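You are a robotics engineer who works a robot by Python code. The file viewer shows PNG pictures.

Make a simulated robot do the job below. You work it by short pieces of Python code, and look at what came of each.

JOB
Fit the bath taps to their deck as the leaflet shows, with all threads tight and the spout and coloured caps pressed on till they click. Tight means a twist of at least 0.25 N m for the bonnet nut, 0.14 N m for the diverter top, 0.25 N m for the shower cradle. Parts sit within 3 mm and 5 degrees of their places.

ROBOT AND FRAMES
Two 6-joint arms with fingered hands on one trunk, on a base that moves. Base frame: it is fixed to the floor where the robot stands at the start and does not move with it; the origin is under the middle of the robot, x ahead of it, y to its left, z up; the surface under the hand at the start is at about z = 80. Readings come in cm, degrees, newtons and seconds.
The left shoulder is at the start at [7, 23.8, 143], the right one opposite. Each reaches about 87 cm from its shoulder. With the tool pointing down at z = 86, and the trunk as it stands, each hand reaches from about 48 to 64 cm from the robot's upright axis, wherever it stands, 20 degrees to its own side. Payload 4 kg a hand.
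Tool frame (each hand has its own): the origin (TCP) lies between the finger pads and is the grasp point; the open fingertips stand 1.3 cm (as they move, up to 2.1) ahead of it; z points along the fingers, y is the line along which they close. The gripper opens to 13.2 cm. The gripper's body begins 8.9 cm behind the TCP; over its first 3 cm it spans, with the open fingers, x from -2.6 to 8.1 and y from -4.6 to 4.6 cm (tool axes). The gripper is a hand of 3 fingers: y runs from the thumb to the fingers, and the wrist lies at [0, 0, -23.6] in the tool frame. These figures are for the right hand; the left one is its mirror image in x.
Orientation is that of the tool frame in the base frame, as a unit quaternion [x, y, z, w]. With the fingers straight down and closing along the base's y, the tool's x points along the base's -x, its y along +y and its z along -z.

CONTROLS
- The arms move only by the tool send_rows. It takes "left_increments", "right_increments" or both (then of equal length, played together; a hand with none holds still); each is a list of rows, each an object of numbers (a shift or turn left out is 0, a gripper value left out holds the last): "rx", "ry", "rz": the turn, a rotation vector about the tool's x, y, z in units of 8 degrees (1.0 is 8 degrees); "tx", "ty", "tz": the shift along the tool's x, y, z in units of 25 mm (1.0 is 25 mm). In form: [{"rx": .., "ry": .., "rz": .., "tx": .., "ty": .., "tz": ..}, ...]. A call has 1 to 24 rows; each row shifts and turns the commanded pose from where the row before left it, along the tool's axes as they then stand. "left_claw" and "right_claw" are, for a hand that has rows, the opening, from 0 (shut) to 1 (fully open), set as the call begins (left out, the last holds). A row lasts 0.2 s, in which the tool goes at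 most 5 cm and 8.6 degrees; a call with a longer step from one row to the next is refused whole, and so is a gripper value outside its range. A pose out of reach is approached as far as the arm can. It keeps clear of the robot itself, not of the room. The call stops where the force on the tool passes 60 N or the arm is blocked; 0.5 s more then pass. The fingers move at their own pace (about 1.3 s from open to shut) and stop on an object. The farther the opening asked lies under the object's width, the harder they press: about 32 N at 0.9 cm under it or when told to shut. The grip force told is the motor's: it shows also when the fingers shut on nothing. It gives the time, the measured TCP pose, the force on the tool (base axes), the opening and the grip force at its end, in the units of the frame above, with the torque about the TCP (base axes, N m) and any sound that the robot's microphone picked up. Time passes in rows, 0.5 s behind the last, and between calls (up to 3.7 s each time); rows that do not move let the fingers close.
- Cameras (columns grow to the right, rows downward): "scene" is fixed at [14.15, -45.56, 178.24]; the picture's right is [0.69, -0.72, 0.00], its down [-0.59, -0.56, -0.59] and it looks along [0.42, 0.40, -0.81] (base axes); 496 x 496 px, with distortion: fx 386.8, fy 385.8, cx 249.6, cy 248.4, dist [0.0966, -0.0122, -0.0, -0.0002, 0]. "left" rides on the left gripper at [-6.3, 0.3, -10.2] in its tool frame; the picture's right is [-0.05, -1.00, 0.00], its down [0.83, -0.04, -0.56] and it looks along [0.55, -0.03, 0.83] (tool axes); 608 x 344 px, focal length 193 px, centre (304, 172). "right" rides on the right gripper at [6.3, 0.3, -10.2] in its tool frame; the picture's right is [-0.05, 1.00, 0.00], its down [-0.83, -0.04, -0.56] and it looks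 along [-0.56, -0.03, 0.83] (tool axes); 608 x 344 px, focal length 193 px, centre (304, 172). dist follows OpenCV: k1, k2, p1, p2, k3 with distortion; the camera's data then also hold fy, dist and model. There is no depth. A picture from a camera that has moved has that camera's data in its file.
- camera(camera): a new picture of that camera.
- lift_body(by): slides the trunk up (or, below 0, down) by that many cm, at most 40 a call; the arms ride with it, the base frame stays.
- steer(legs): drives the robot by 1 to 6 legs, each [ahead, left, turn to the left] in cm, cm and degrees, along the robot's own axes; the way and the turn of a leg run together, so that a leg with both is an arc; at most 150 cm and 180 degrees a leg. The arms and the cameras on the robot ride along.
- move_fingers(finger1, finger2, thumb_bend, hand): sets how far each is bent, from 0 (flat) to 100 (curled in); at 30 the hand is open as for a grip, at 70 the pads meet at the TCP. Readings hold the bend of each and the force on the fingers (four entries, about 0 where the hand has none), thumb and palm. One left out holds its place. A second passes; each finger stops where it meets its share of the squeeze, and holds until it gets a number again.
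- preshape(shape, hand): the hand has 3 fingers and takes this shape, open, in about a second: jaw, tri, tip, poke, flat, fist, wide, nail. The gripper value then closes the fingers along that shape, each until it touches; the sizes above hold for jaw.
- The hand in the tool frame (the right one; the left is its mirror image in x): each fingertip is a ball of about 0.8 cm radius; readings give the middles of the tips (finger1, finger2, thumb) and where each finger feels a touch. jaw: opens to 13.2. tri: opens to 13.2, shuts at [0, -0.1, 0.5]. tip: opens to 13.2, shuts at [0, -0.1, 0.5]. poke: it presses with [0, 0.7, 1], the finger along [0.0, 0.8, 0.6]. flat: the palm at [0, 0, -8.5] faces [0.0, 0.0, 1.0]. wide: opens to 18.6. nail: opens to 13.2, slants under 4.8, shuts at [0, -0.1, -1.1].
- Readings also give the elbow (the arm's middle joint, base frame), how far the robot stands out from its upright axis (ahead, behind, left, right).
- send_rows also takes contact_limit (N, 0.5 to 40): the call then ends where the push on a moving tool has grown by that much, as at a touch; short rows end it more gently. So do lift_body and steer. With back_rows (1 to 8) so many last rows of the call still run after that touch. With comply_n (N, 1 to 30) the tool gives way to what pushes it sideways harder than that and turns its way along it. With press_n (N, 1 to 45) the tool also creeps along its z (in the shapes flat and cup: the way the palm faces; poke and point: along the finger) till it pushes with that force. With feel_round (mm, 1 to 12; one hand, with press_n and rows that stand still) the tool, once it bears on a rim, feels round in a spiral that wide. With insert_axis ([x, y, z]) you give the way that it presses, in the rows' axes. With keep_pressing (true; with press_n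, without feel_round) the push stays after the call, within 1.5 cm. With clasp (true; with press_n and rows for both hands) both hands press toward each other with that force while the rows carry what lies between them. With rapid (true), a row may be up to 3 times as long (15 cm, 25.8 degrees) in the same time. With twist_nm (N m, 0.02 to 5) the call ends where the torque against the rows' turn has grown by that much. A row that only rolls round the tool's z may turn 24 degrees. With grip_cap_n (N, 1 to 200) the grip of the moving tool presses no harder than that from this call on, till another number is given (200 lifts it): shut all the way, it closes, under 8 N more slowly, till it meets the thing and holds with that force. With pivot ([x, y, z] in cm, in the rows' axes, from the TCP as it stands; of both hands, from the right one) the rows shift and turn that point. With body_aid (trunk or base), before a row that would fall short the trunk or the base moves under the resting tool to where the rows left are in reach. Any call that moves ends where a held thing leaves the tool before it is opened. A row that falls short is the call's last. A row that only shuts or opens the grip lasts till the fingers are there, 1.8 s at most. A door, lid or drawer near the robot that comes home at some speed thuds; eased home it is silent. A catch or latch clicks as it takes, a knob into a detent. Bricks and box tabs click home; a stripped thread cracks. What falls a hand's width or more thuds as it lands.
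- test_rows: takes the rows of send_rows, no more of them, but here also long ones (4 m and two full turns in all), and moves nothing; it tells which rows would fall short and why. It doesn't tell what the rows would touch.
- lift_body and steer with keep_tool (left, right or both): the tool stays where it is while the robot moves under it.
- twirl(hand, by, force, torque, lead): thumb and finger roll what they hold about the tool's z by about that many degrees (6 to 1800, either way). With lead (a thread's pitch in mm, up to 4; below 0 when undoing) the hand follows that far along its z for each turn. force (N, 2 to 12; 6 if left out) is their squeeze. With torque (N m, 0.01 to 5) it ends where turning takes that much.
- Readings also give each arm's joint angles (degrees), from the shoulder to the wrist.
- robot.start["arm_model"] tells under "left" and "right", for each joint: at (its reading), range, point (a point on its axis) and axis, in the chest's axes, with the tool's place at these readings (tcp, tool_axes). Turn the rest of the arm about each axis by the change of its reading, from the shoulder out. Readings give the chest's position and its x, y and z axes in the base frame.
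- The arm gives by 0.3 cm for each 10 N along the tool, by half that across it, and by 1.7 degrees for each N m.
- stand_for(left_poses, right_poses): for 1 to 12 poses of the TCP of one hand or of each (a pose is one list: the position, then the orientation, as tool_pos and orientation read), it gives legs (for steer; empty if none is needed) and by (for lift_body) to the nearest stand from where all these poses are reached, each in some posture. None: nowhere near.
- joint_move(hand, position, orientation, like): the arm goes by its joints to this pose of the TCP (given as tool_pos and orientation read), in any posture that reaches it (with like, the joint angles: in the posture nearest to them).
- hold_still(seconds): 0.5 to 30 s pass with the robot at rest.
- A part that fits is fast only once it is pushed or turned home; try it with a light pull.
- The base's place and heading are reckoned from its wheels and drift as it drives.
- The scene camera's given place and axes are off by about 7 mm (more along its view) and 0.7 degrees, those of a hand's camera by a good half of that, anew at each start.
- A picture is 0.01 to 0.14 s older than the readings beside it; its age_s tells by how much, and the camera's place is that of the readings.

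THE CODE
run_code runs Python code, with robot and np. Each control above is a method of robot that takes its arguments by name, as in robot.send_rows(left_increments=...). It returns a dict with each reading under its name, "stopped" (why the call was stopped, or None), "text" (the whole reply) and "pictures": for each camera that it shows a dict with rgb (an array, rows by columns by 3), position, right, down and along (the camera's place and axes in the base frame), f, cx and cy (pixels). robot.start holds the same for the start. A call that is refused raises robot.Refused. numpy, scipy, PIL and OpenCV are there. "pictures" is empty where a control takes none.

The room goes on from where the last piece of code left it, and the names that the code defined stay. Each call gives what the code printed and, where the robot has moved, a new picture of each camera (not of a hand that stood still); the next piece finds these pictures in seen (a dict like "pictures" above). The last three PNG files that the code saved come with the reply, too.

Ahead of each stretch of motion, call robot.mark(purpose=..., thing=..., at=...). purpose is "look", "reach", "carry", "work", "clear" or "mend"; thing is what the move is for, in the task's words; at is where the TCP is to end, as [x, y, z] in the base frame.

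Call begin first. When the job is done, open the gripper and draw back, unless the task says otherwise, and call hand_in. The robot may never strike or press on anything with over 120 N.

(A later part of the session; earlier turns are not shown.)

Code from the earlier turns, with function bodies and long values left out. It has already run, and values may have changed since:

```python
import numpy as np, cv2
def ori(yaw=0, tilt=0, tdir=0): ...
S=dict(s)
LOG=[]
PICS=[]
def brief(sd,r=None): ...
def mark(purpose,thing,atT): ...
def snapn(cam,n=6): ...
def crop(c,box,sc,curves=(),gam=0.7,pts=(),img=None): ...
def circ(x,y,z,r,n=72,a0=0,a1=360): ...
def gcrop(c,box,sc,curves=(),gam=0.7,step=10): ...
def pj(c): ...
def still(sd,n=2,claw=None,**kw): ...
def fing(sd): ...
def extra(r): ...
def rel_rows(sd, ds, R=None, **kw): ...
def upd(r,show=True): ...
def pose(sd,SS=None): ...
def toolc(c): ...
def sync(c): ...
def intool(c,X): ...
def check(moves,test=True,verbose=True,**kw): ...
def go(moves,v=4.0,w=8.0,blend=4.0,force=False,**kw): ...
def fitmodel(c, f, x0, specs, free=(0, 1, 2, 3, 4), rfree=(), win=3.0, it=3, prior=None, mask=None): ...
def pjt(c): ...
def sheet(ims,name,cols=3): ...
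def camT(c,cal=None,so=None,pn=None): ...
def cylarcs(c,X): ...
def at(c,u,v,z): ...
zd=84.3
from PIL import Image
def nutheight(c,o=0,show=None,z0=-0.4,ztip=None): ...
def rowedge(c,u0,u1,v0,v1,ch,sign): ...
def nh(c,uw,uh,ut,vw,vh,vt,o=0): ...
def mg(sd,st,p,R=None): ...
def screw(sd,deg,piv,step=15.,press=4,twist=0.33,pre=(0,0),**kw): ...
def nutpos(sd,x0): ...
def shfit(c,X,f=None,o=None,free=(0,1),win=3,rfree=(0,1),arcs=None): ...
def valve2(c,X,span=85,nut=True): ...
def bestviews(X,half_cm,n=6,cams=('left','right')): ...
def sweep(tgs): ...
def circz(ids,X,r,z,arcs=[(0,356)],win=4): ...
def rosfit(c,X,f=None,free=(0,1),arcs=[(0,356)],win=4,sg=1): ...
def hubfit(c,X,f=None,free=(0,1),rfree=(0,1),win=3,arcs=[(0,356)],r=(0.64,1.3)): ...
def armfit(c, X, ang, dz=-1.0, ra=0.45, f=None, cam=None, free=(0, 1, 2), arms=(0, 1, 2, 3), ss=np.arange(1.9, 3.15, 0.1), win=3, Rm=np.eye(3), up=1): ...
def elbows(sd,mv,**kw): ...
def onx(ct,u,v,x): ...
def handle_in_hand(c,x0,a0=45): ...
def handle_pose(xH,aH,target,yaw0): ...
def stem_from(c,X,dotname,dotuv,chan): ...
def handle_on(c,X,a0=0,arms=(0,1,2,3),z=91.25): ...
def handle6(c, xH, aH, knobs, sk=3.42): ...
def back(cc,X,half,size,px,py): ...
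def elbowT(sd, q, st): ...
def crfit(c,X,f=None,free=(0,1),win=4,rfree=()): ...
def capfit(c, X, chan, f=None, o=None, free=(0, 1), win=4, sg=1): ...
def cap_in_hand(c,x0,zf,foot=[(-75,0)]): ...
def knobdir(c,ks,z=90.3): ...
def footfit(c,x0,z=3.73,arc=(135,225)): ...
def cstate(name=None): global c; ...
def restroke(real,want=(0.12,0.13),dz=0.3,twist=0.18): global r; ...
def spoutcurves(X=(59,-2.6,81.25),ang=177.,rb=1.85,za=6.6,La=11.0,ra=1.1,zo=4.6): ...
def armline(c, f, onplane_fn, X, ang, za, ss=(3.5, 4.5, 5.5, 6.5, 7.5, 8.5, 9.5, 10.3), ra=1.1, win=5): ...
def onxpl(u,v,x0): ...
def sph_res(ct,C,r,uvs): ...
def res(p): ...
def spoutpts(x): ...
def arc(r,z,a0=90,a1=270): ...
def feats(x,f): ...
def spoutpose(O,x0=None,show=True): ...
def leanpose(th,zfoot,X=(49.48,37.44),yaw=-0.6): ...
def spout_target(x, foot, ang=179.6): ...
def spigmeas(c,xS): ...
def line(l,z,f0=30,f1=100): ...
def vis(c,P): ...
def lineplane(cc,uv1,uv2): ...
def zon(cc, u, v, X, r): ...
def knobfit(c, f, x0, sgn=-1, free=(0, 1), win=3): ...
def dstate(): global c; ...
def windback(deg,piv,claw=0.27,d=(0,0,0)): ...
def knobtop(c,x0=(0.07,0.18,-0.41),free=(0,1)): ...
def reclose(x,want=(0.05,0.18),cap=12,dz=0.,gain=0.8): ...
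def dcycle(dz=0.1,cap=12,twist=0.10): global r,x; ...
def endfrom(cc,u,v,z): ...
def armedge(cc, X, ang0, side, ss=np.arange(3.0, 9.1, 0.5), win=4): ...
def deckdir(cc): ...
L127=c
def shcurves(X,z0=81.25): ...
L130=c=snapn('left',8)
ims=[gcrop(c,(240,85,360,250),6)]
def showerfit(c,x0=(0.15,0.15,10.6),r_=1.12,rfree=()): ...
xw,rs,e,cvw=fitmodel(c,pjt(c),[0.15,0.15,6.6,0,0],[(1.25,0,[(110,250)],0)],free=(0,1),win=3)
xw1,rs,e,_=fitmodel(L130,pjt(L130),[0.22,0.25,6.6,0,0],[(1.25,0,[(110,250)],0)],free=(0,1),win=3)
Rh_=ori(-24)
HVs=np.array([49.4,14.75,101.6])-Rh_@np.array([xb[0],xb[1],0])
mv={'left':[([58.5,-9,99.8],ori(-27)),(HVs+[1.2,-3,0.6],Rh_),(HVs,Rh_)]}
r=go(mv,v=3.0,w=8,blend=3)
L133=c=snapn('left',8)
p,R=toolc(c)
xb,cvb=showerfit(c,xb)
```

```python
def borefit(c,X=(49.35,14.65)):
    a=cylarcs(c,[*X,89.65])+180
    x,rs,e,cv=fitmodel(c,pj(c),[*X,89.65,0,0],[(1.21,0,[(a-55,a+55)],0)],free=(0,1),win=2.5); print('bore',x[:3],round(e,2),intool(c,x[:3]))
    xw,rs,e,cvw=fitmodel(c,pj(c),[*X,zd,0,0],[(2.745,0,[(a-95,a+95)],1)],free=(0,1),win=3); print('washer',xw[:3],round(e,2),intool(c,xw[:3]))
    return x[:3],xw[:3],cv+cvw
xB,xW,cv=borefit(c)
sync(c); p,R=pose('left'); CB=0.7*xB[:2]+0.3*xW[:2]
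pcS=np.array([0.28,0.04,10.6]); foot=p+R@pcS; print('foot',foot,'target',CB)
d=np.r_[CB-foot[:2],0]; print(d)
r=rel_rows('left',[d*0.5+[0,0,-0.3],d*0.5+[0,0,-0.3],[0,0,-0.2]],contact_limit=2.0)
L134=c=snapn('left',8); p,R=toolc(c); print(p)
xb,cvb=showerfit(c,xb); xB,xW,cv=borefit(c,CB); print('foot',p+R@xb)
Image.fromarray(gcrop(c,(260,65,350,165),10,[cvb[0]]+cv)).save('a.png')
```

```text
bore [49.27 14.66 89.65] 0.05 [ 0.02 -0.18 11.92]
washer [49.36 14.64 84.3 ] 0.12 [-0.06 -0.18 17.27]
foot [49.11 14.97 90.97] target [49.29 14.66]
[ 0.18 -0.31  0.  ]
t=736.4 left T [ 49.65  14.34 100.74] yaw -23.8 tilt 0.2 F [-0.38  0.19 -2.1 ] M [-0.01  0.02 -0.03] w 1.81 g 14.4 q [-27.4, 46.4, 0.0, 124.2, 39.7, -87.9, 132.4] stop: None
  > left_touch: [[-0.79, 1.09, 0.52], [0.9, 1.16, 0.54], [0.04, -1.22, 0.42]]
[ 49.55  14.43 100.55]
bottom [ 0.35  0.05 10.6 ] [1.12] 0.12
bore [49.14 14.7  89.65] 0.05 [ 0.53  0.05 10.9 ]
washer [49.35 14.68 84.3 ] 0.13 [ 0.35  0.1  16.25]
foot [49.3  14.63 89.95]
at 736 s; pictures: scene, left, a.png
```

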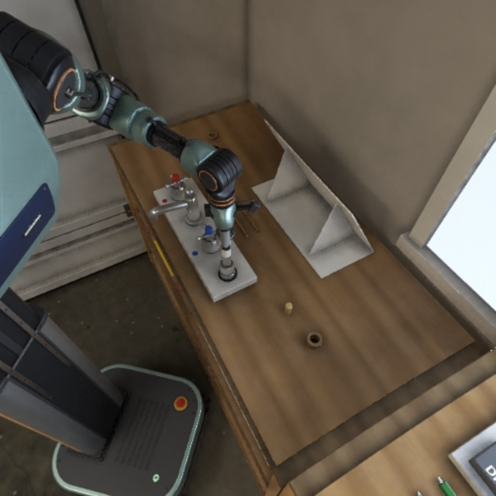

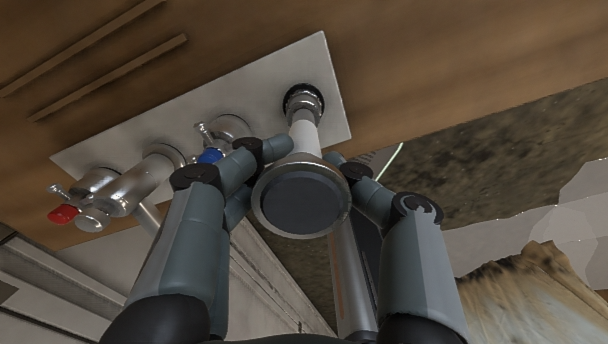

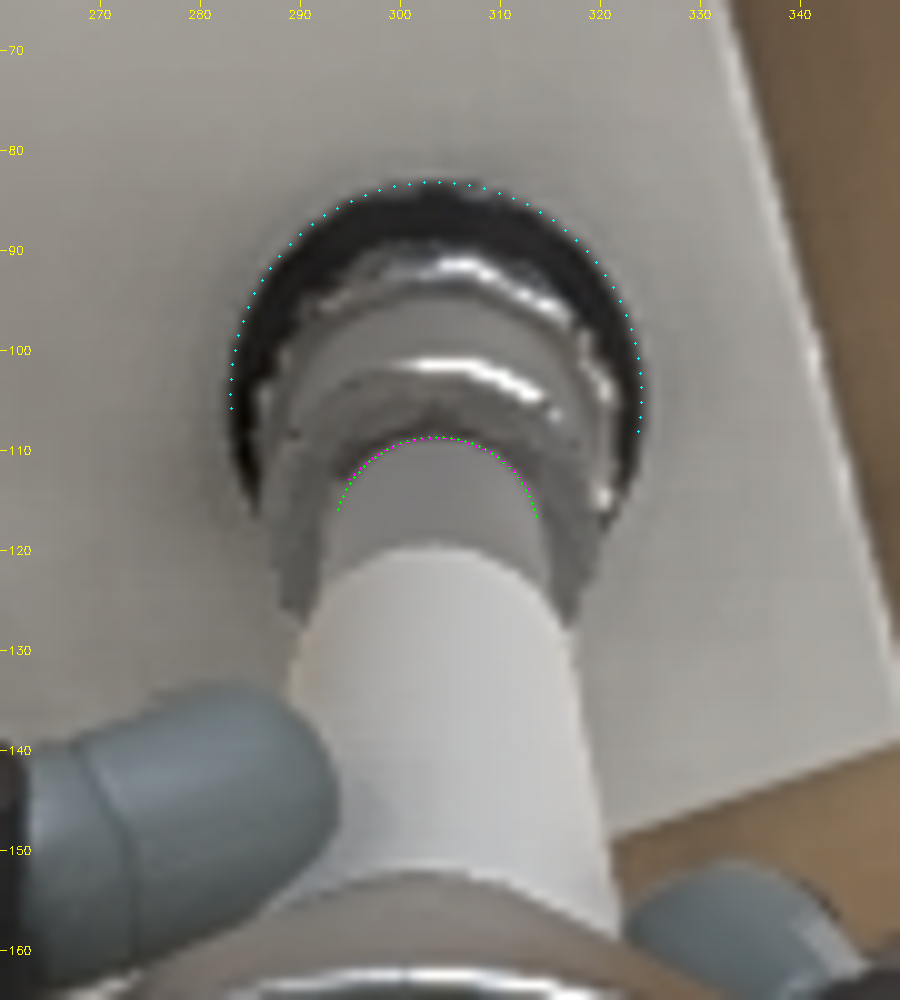

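```python
R=pose('left')[1]; d=R@np.array([0.12,0.02,0]); d[2]=0
r=rel_rows('left',[d+[0,0,-0.08]]+[[0,0,-0.12]]*7+[[0,0,-0.25]]*14,contact_limit=2.5); fing('left')
L135=c=snapn('left',8); p,R=toolc(c); print(p)
Image.fromarray(gcrop(c,(260,65,350,165),10)).save('a.png')
```

```text
t=741.1 left T [49.49 14.41 97.02] yaw -23.8 tilt 0.2 F [-0.   -0.32 -1.4 ] M [ 0.02 -0.   -0.01] w 1.87 g 15.2 q [-26.7, 38.6, 0.0, 118.8, 33.6, -86.6, 125.9] stop: stopped in row 21 (left hand): the force on the tool changed by as much as was asked; the commanded pose now lies on the row's line, as far along as the tool got
  > left_touch: [[-0.8, 1.17, 0.49], [0.82, 1.25, 0.53], [0.01, -1.23, 0.27]]
  tips [[-1.31, 1.55, 0.59], [1.14, 1.55, 0.44], [0.07, -1.77, 0.3]] ff [8.6, 8.6, 0.0, 0.0, 14.0, 0.0] bend [66.0, 65.0, 64.0]
[49.42 14.54 96.95]
at 741 s; pictures: scene, left, a.png
```

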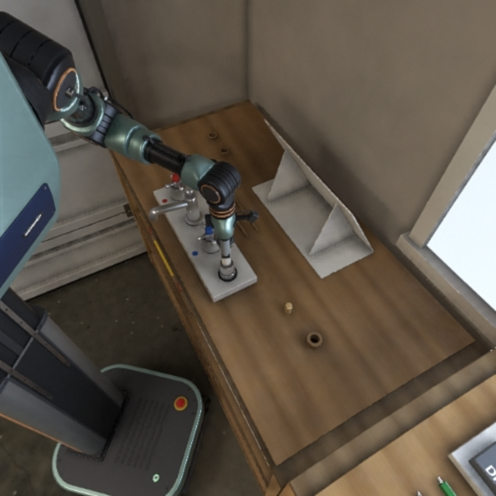

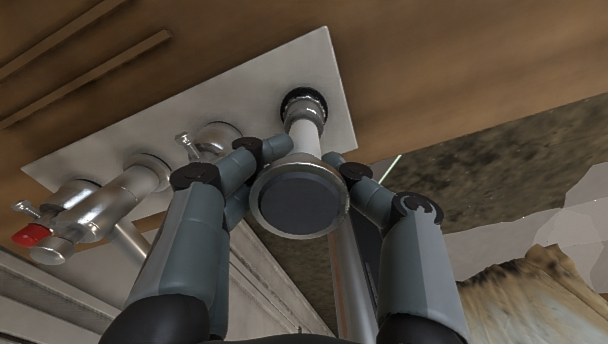

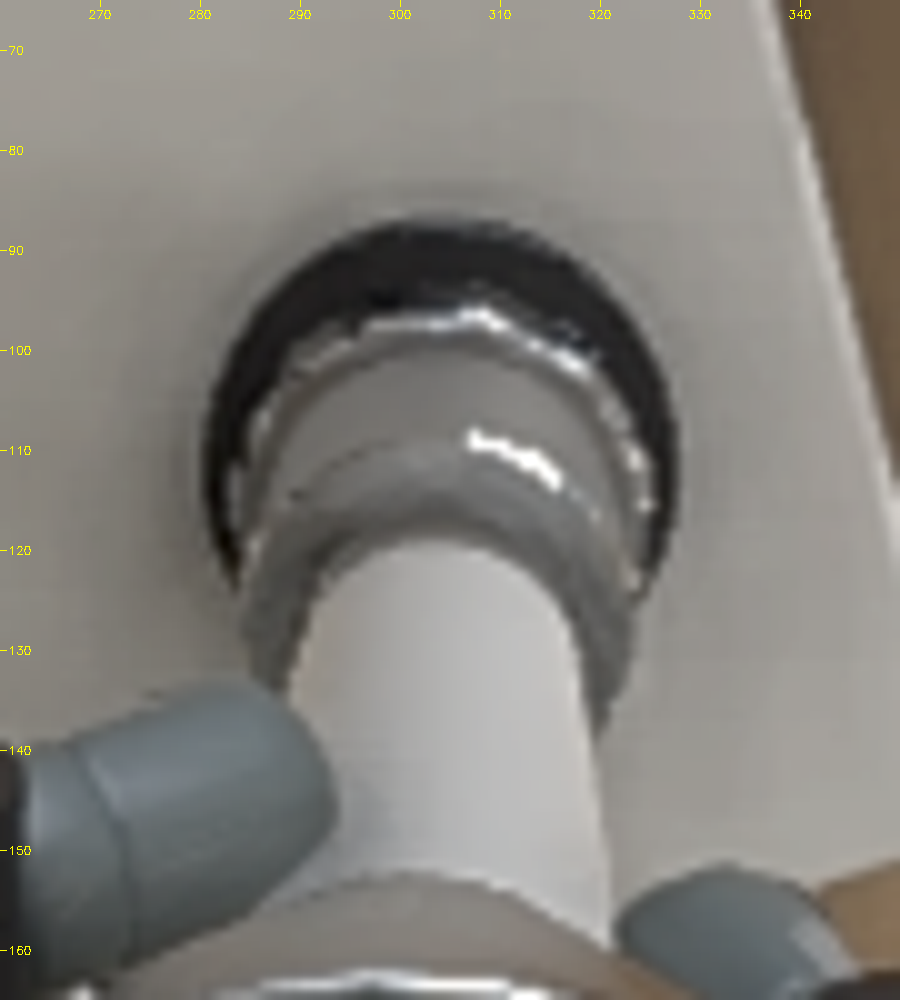

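```python
r=rel_rows('left',[[0,0,-0.12]]*2+[[0,0,0]]*2); fing('left')
print([l for l in r['text'].split('\n') if 'left_mean' in l])
L136=c=snapn('left',8); p,R=toolc(c); print(p)
sheet([gcrop(L135,(260,65,350,165),8),gcrop(c,(260,65,350,165),8)],'a.png',2)
```

```text
t=742.0 left T [49.47 14.35 96.98] yaw -24.0 tilt 0.4 F [-0.47  1.11  2.8 ] M [ 0.05 -0.06 -0.01] w 1.87 g 15.0 q [-26.5, 38.3, 0.0, 118.6, 33.3, -86.6, 125.6] stop: None
  > left_touch: [[-0.81, 1.11, 0.45], [0.8, 1.21, 0.48], [-0.07, -1.21, 0.34]]
  tips [[-1.25, 1.51, 0.49], [1.14, 1.55, 0.44], [0.07, -1.77, 0.3]] ff [8.4, 8.9, 0.1, 0.0, 14.3, 0.0] bend [66.0, 65.0, 64.0]
['left_mean force: [-0.15, 0.19, 2.38]']
[49.32 14.46 96.86]
at 742 s; pictures: scene, a.png
```

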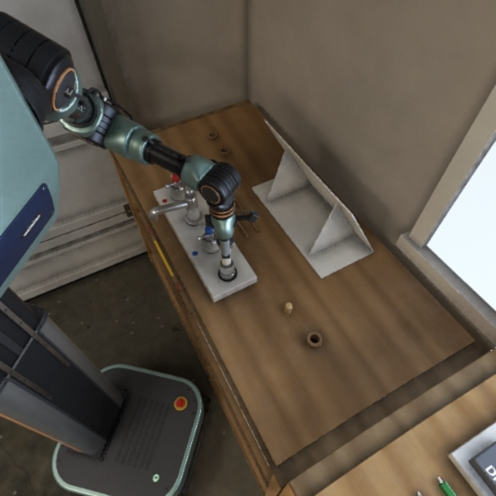

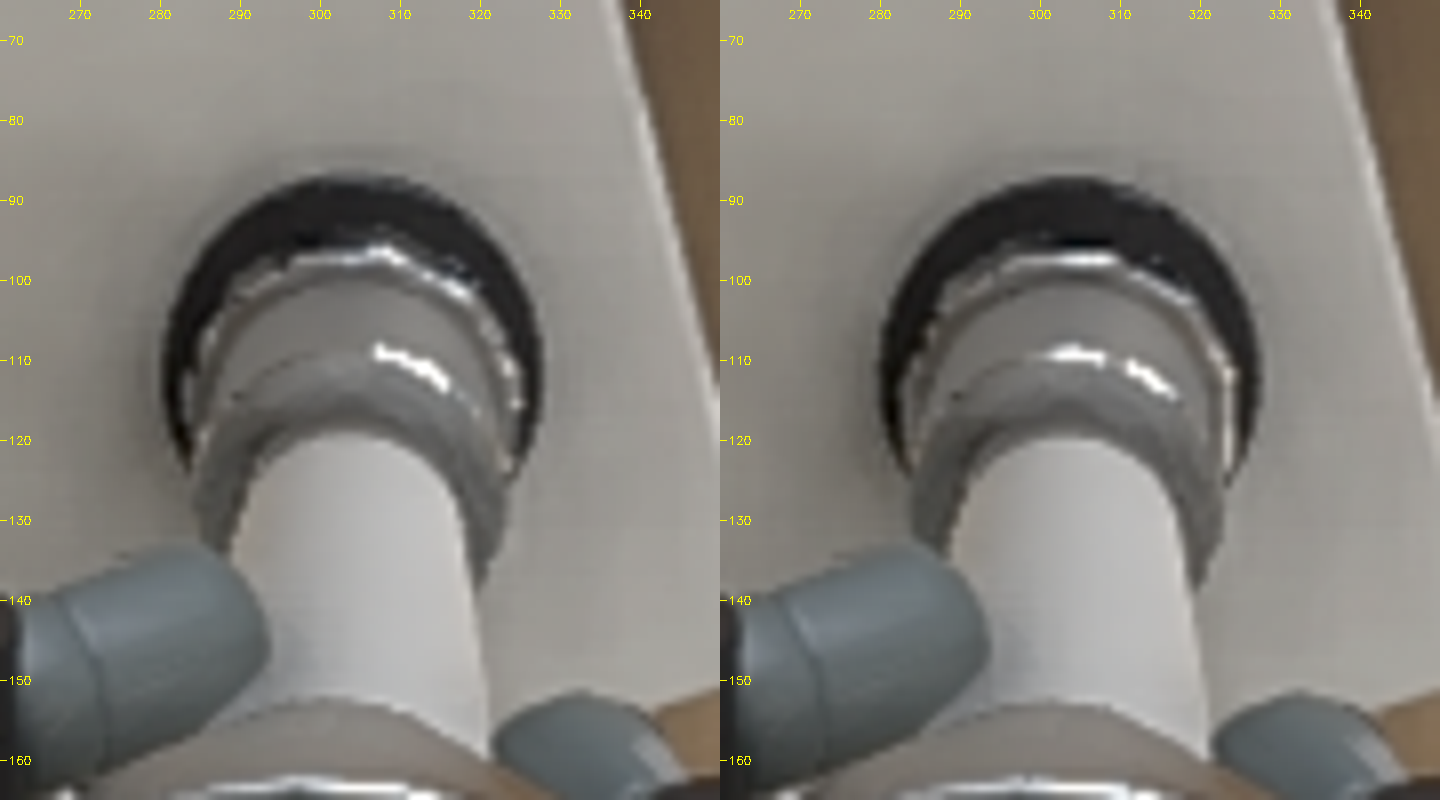

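```python
p,R=pose('left')
mark('clear','hand shower',p+[0,0,7])
r=still('left',1,claw=0.64,grip_cap_n=200)
L137=c=snapn('left',6)
p,R=toolc(c); im=gcrop(c,(220,70,390,270),4.5)
sheet([im],'a.png',1)
```

```text
t=744.5 left T [49.58 14.36 97.07] yaw -23.8 tilt 0.4 F [-0.05  1.14 -0.4 ] M [ 0.03 -0.03  0.  ] w 8.25 g 0.0 q [-26.4, 38.3, 0.0, 118.6, 33.5, -86.8, 125.6] stop: None
at 745 s; pictures: scene, left, a.png
```

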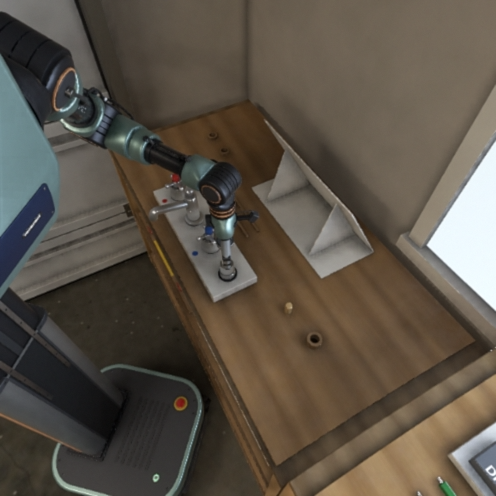

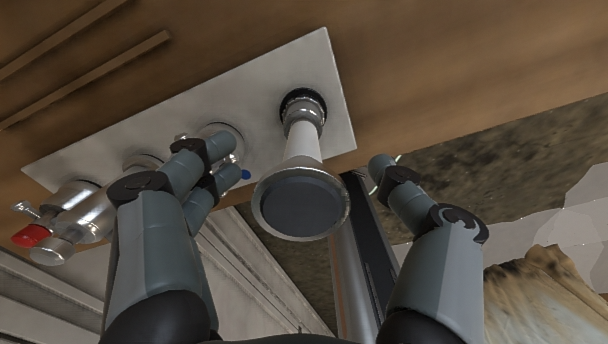

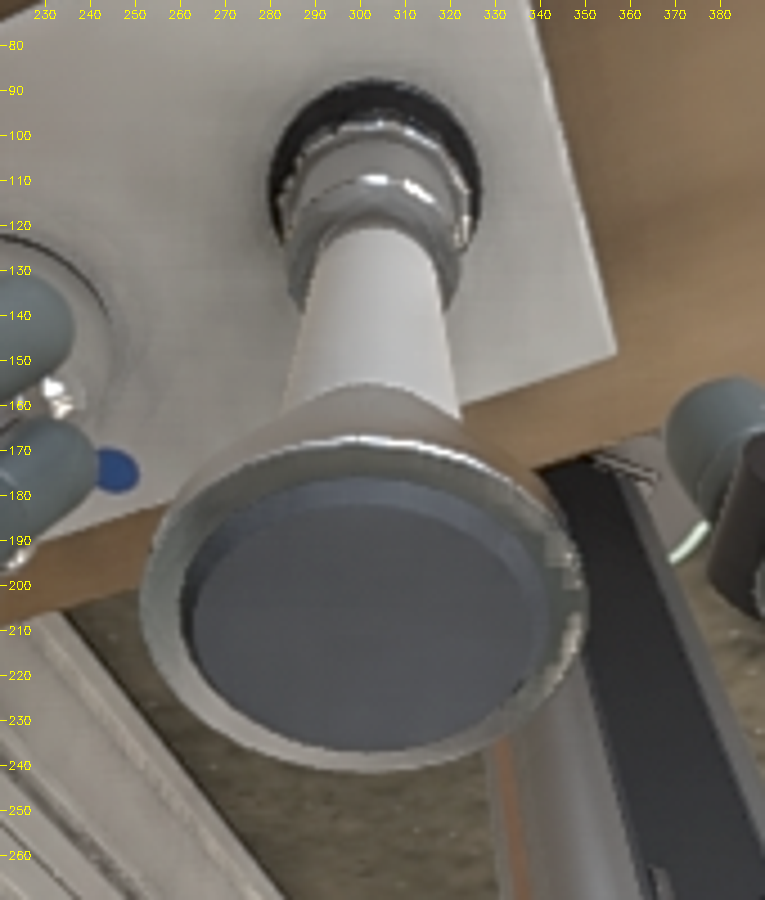

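```python
p,R=pose('left'); END=np.array([57.5,-6.,105.5])
mv={'left':[(p+[0,0,7.0],R),(END,ori(-50))]}
print(check(mv,v=3.0,w=6,blend=2.0))
mark('clear','hand shower',END)
r=go(mv,v=3.0,w=6,blend=2.0,left_claw=0.8)
L138=c=snapn('left',8); C22=snapn('scene',10)
Image.fromarray(crop(c,(0,0,608,344),3)).save('a.png')
Image.fromarray(gcrop(C22,(130,160,280,310),8)).save('b.png')
```

```text
left 11 rows, ik 0.01 dq 11 end [  16.    5.    0.   98.    5. -114.   83.] min [ -27.    5.    0.   98.    5. -115.   83.] max [ 16.  50.   0. 128.  44. -87. 135.] elbow l 14.0 43.0 z 118.0
True
t=747.9 left T [ 57.47  -5.9  105.07] yaw -50.1 tilt 0.3 F [-0.06  0.19  0.2 ] M [0.01 0.   0.  ] w 10.45 g 0.1 q [15.3, 5.4, 0.0, 98.6, 6.2, -113.9, 83.2] stop: None
at 748 s; pictures: scene, left, a.png, b.png
```

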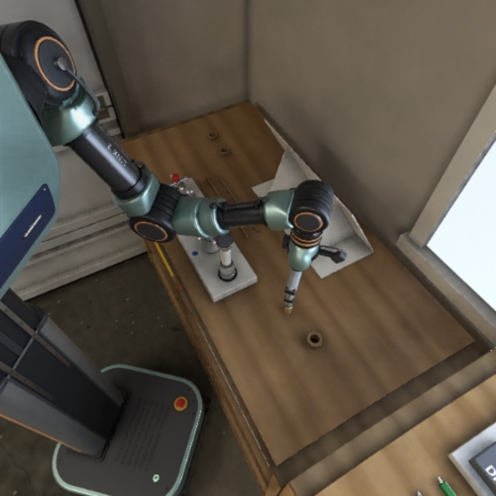

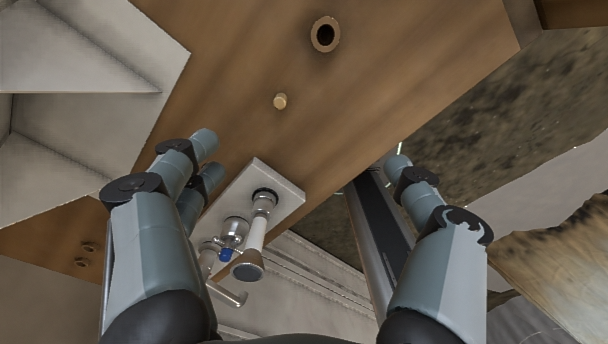

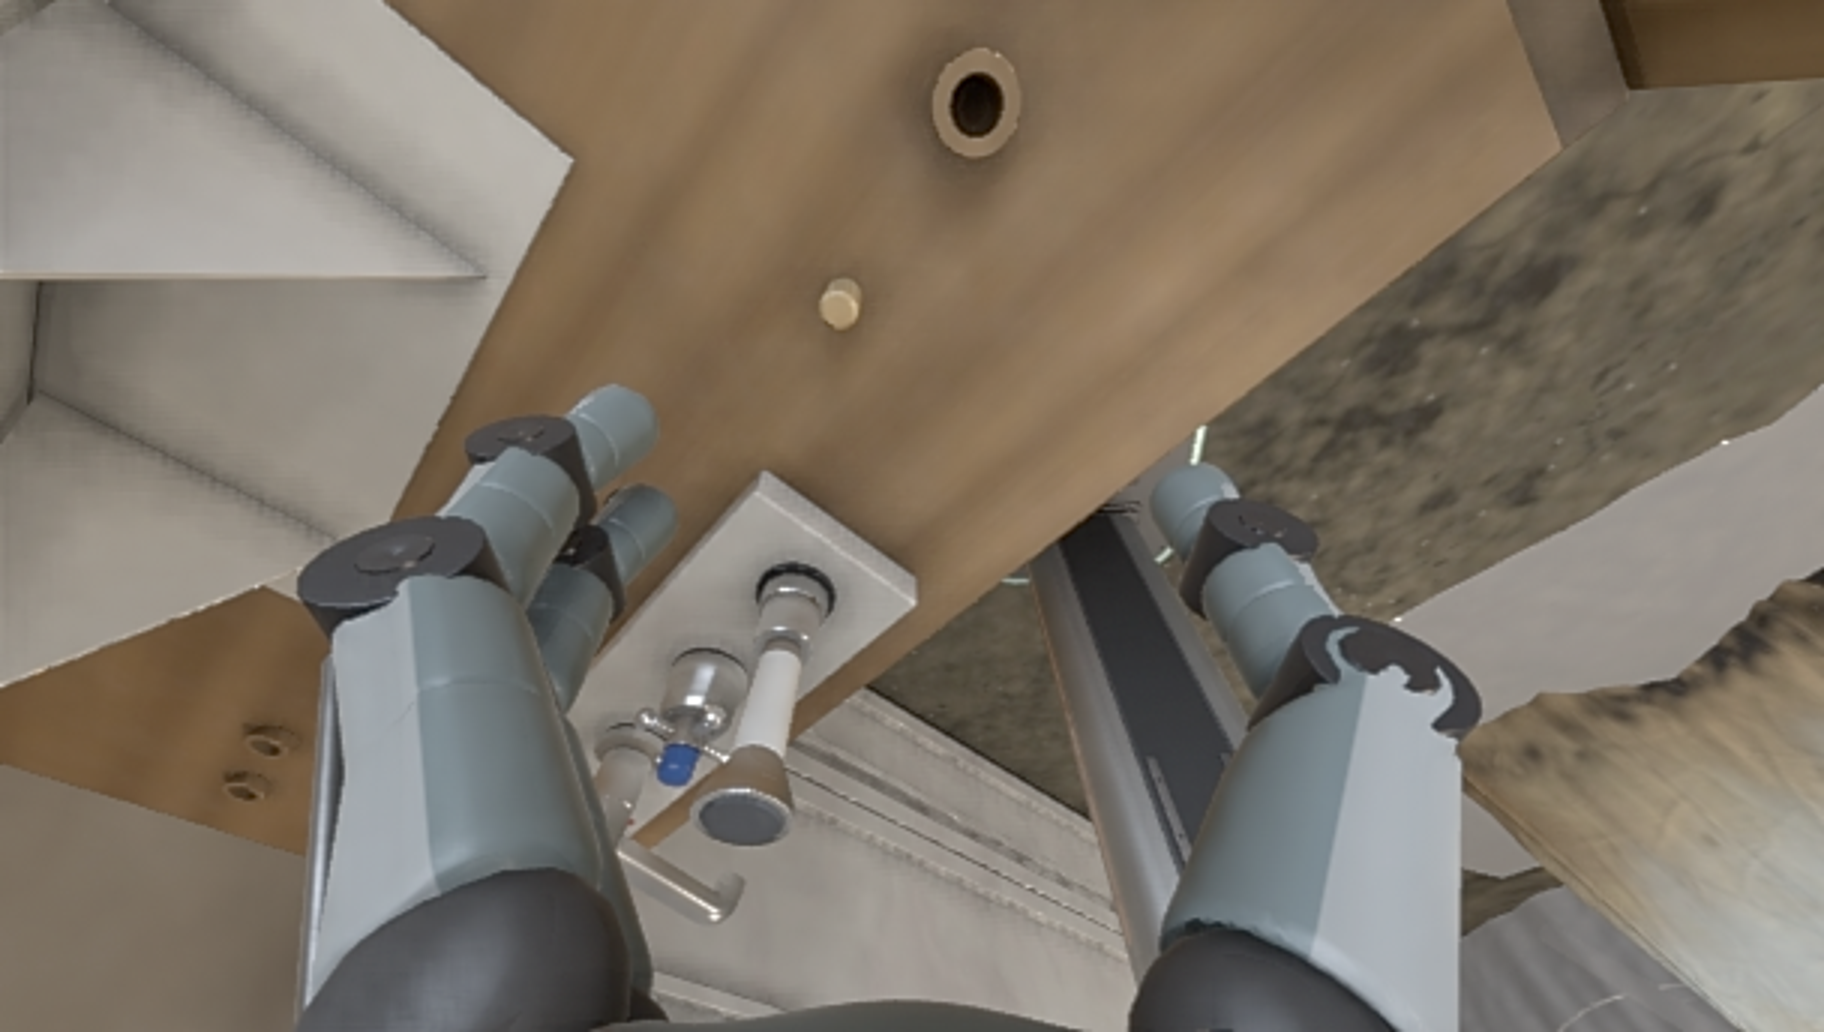

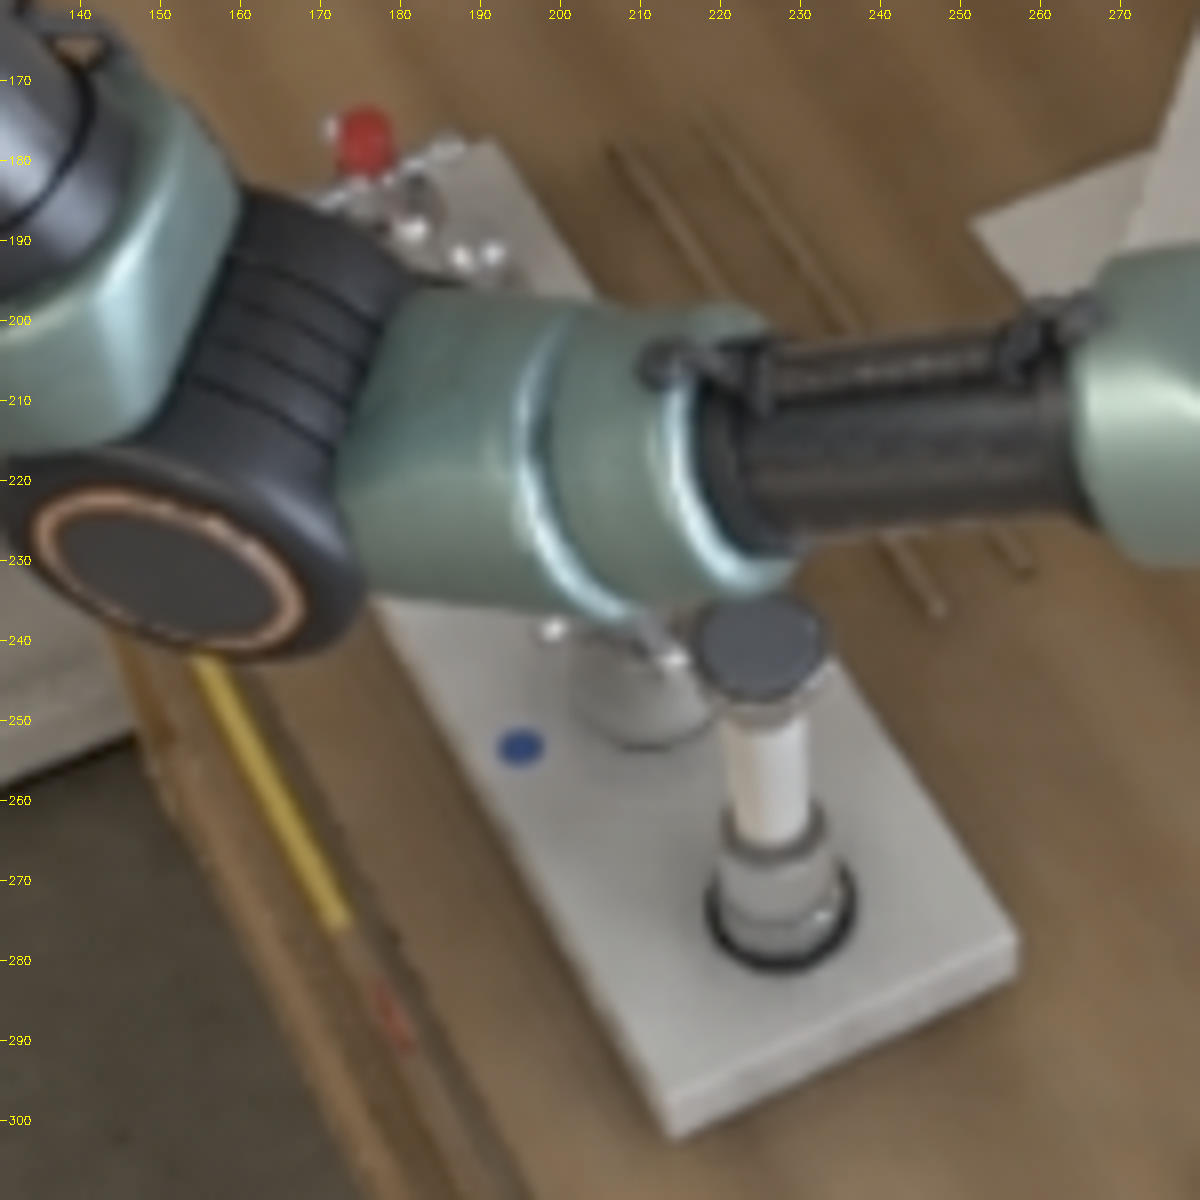

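```python
for cc,uv in ((L137,None),(L138,(247.5,272.3))):
    a=cylarcs(cc,[49.35,14.65,zd])+180
    xw,rs,e,_=fitmodel(cc,pj(cc),[49.35,14.65,zd,0,0],[(2.745,0,[(a-80,a+80)],1)],free=(0,1),win=3)
    X0=[49.3,14.65,100.1] if uv is None else at(cc,*uv,100.1)
    xh,rs,e2,_=fitmodel(cc,pj(cc),[*X0,0,0],[(2.42,0,[(a+100,a+260)],0)],free=(0,1),win=3)
    print(cc['id'],'washer',xw[:2],'head',xh[:2],'lean %.1f deg'%np.degrees(np.linalg.norm(xh[:2]-xw[:2])/13.8),round(e,2),round(e2,2))
print('scene', at(C22,225,240.7,100.3)-at(C22,227.6,273.2,84.55))
far=[(p_['id'],p_['cam'],camT(p_)['position'].round(0).tolist()) for p_ in PICS if p_['cam']!='scene' and camT(p_)['position'][0]>82]; print(far)
import glob; print(sorted(glob.glob('*.png')))
```

```text
244 washer [49.54 14.64] head [49.06 14.78] lean 2.1 deg 0.11 0.15
245 washer [49.39 14.74] head [49.09 15.19] lean 2.2 deg 0.09 0.11
scene [ 0.05 -0.08 15.75]
[(3, 'left', [87.0, 44.0, 124.0]), (6, 'left', [89.0, 23.0, 117.0]), (128, 'left', [84.0, 63.0, 96.0]), (129, 'left', [84.0, 63.0, 93.0]), (130, 'left', [84.0, 63.0, 123.0])]
['a.png', 'b.png', 'c.png', 'l.png', 's.png']
at 748 s; pictures: none, as the robot has not moved
```

```python
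byid={p['id']:p for p in PICS}
Image.fromarray(crop(byid[6],(0,0,608,344),3.1,gam=0.9)).save('a.png')
sheet([crop(L127,(100,10,600,260),3.7),crop(L137,(0,10,500,260),3.7)],'b.png',1)
```

```text
at 748 s; pictures: a.png, b.png
```

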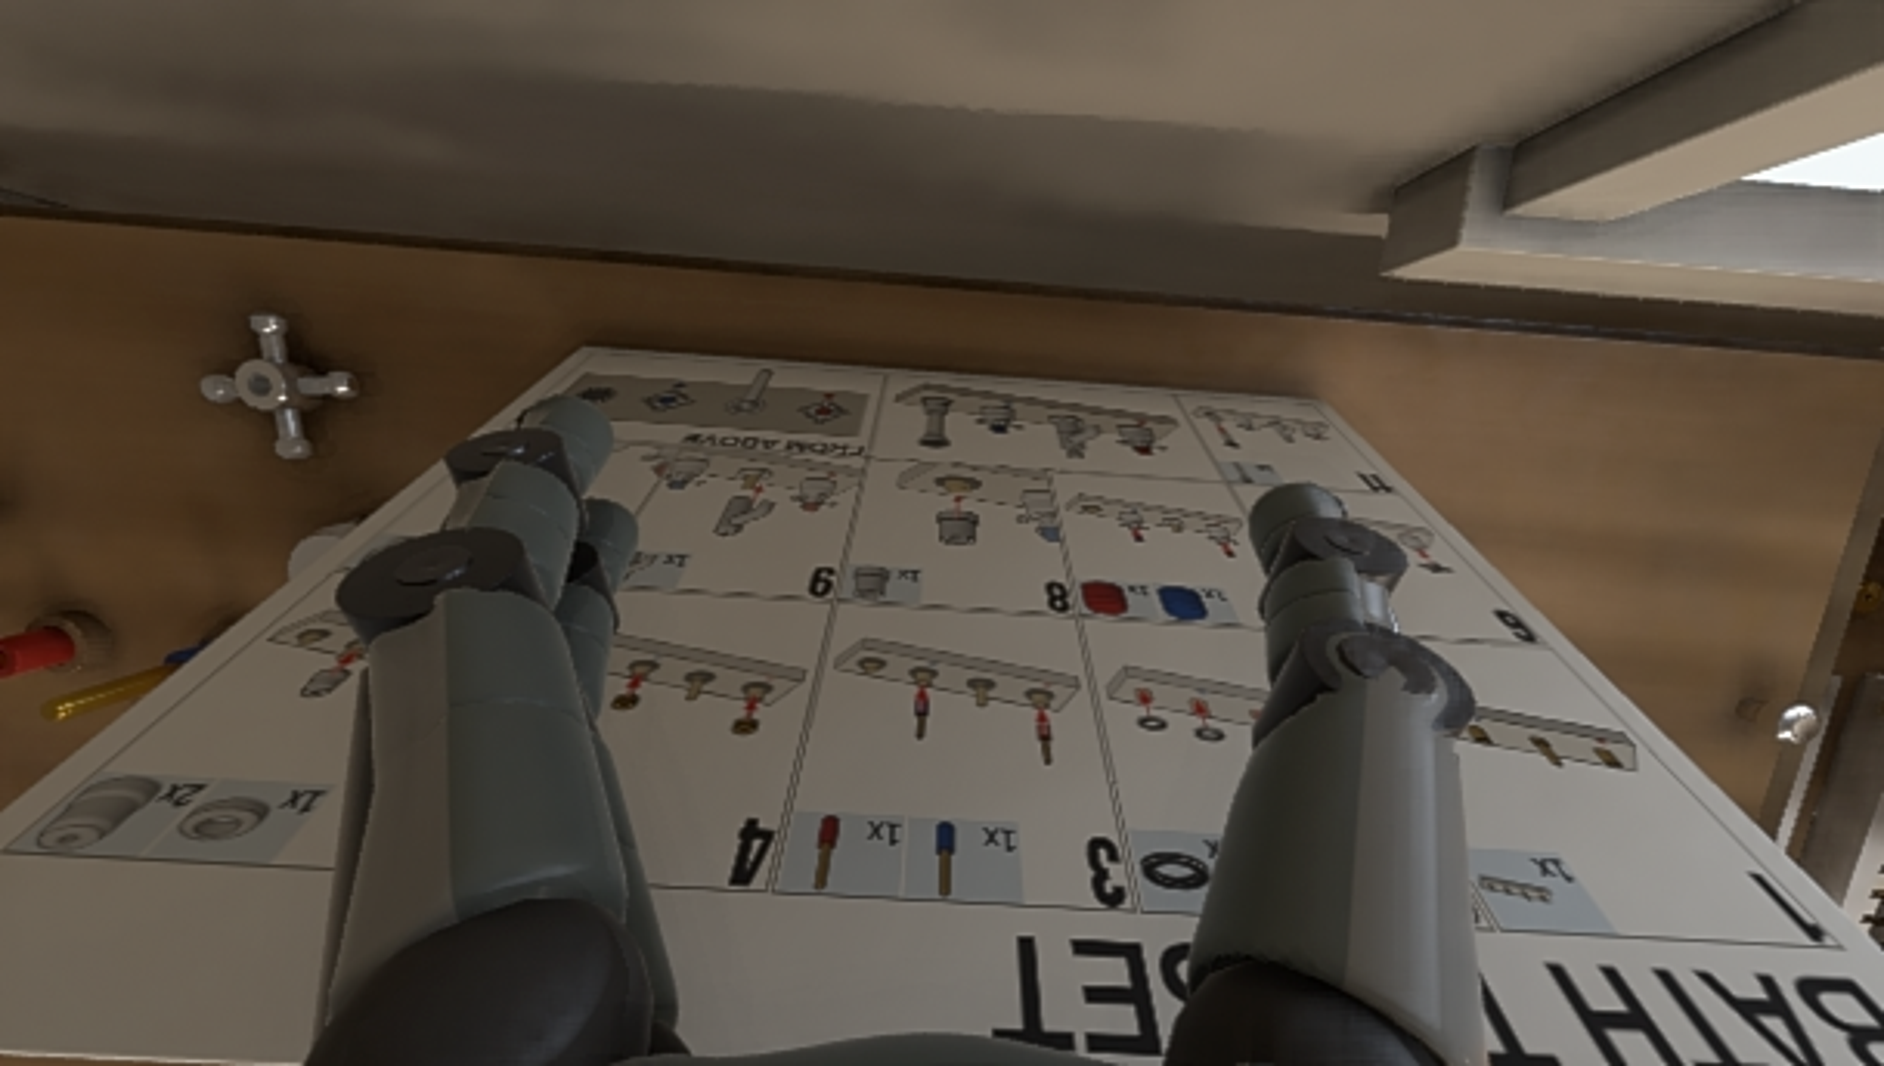

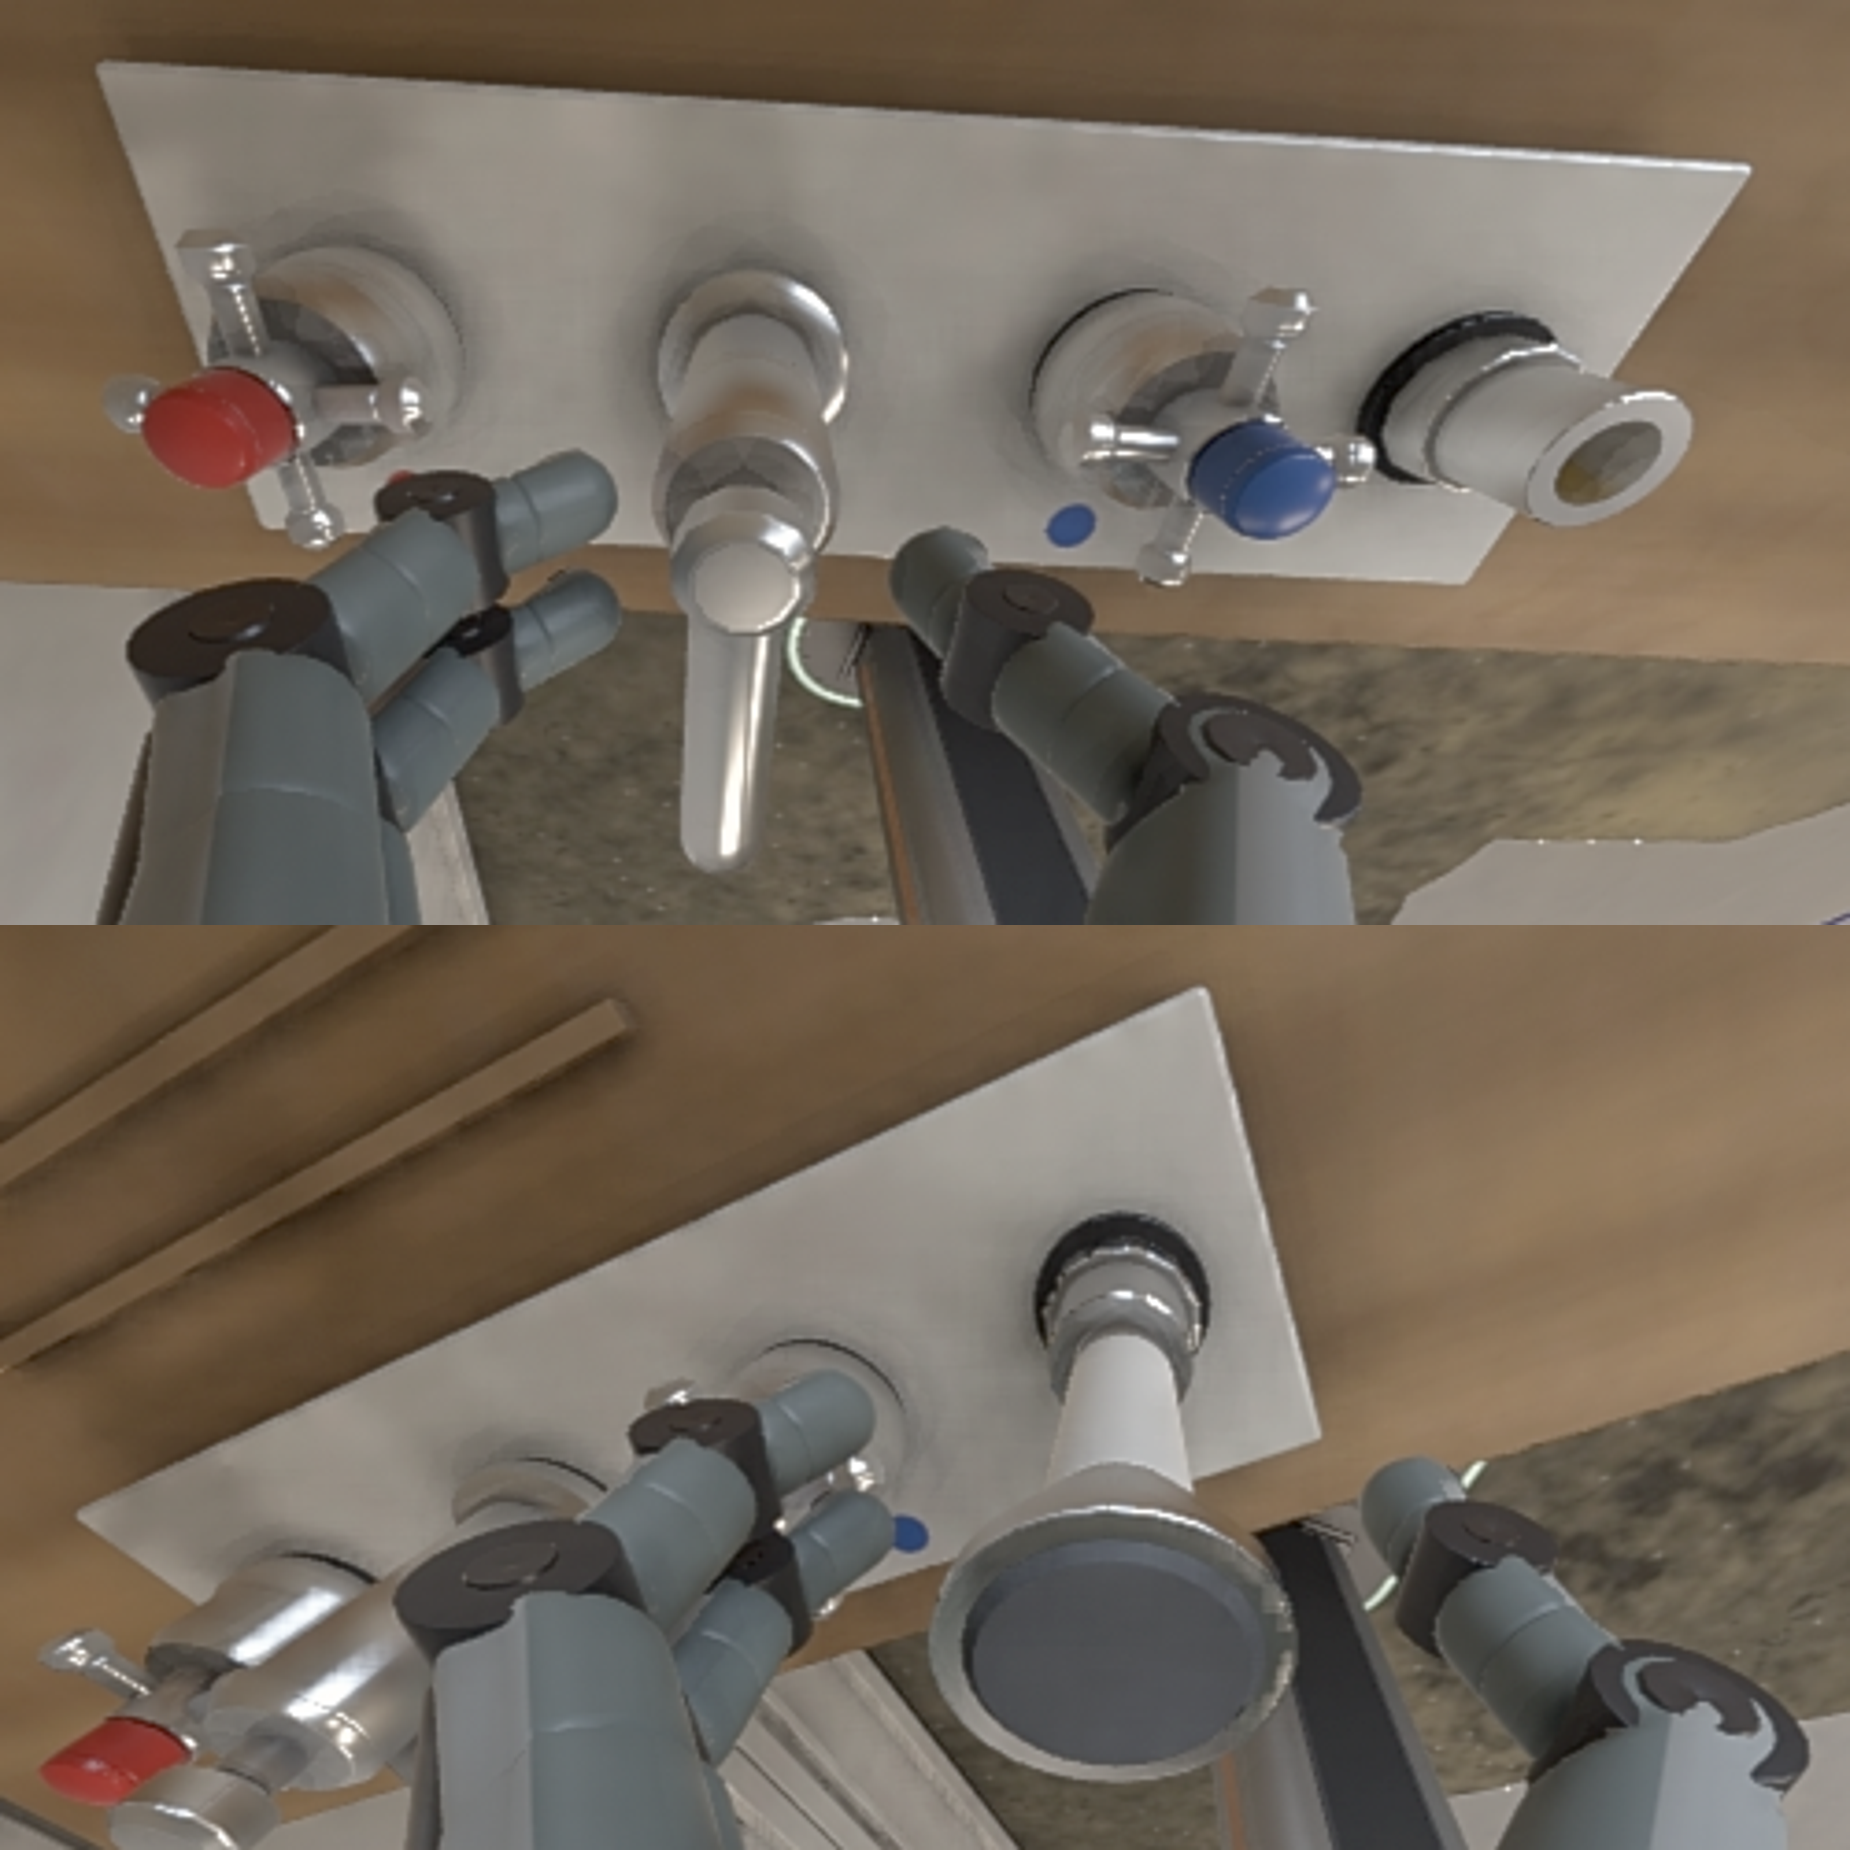

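```python
for d in LOG:
    for l in d.get('text','').split('\n'):
        if l.startswith('heard'): print(d.get('time'),l)
cc=L127
xt=np.array([49.08,37.79]); dd=at(cc,573.2,55.3,84.27)-at(cc,126.5,27.3,84.27); deck=np.degrees(np.arctan2(dd[1],dd[0]))%360-90
angs=[armedge(cc,xt,180,s_,ss=np.arange(4.5,9.6,0.5),win=3)[0] for s_ in (1,-1)]; print('deck front',deck,'spout',angs,np.mean(angs)-deck)
mx=max((np.linalg.norm(d[sd+'_contact_force']),d['time']) for d in LOG if 'time' in d for sd in ('left','right') if sd+'_contact_force' in d); print('largest force read',mx)
print(S['left_gripper_width'],S['right_gripper_width'],pose('left')[0],pose('right')[0])
```

```text
483.0 heard: snap
512.2 heard: snap
602.4 heard: snap
683.0 heard: pop
706.2 heard: snap
deck front 180.2814406451621 spout [np.float64(179.51542830610722), np.float64(179.1479830467975)] -0.9497349687097199
largest force read (np.float64(27.077850727116434), 694.1)
10.45 5.5 [ 57.47  -5.9  105.07] [  0.67 -37.64  96.37]
at 748 s; pictures: none, as the robot has not moved
```

Request:
hand_in()

```text
Handed in.
```

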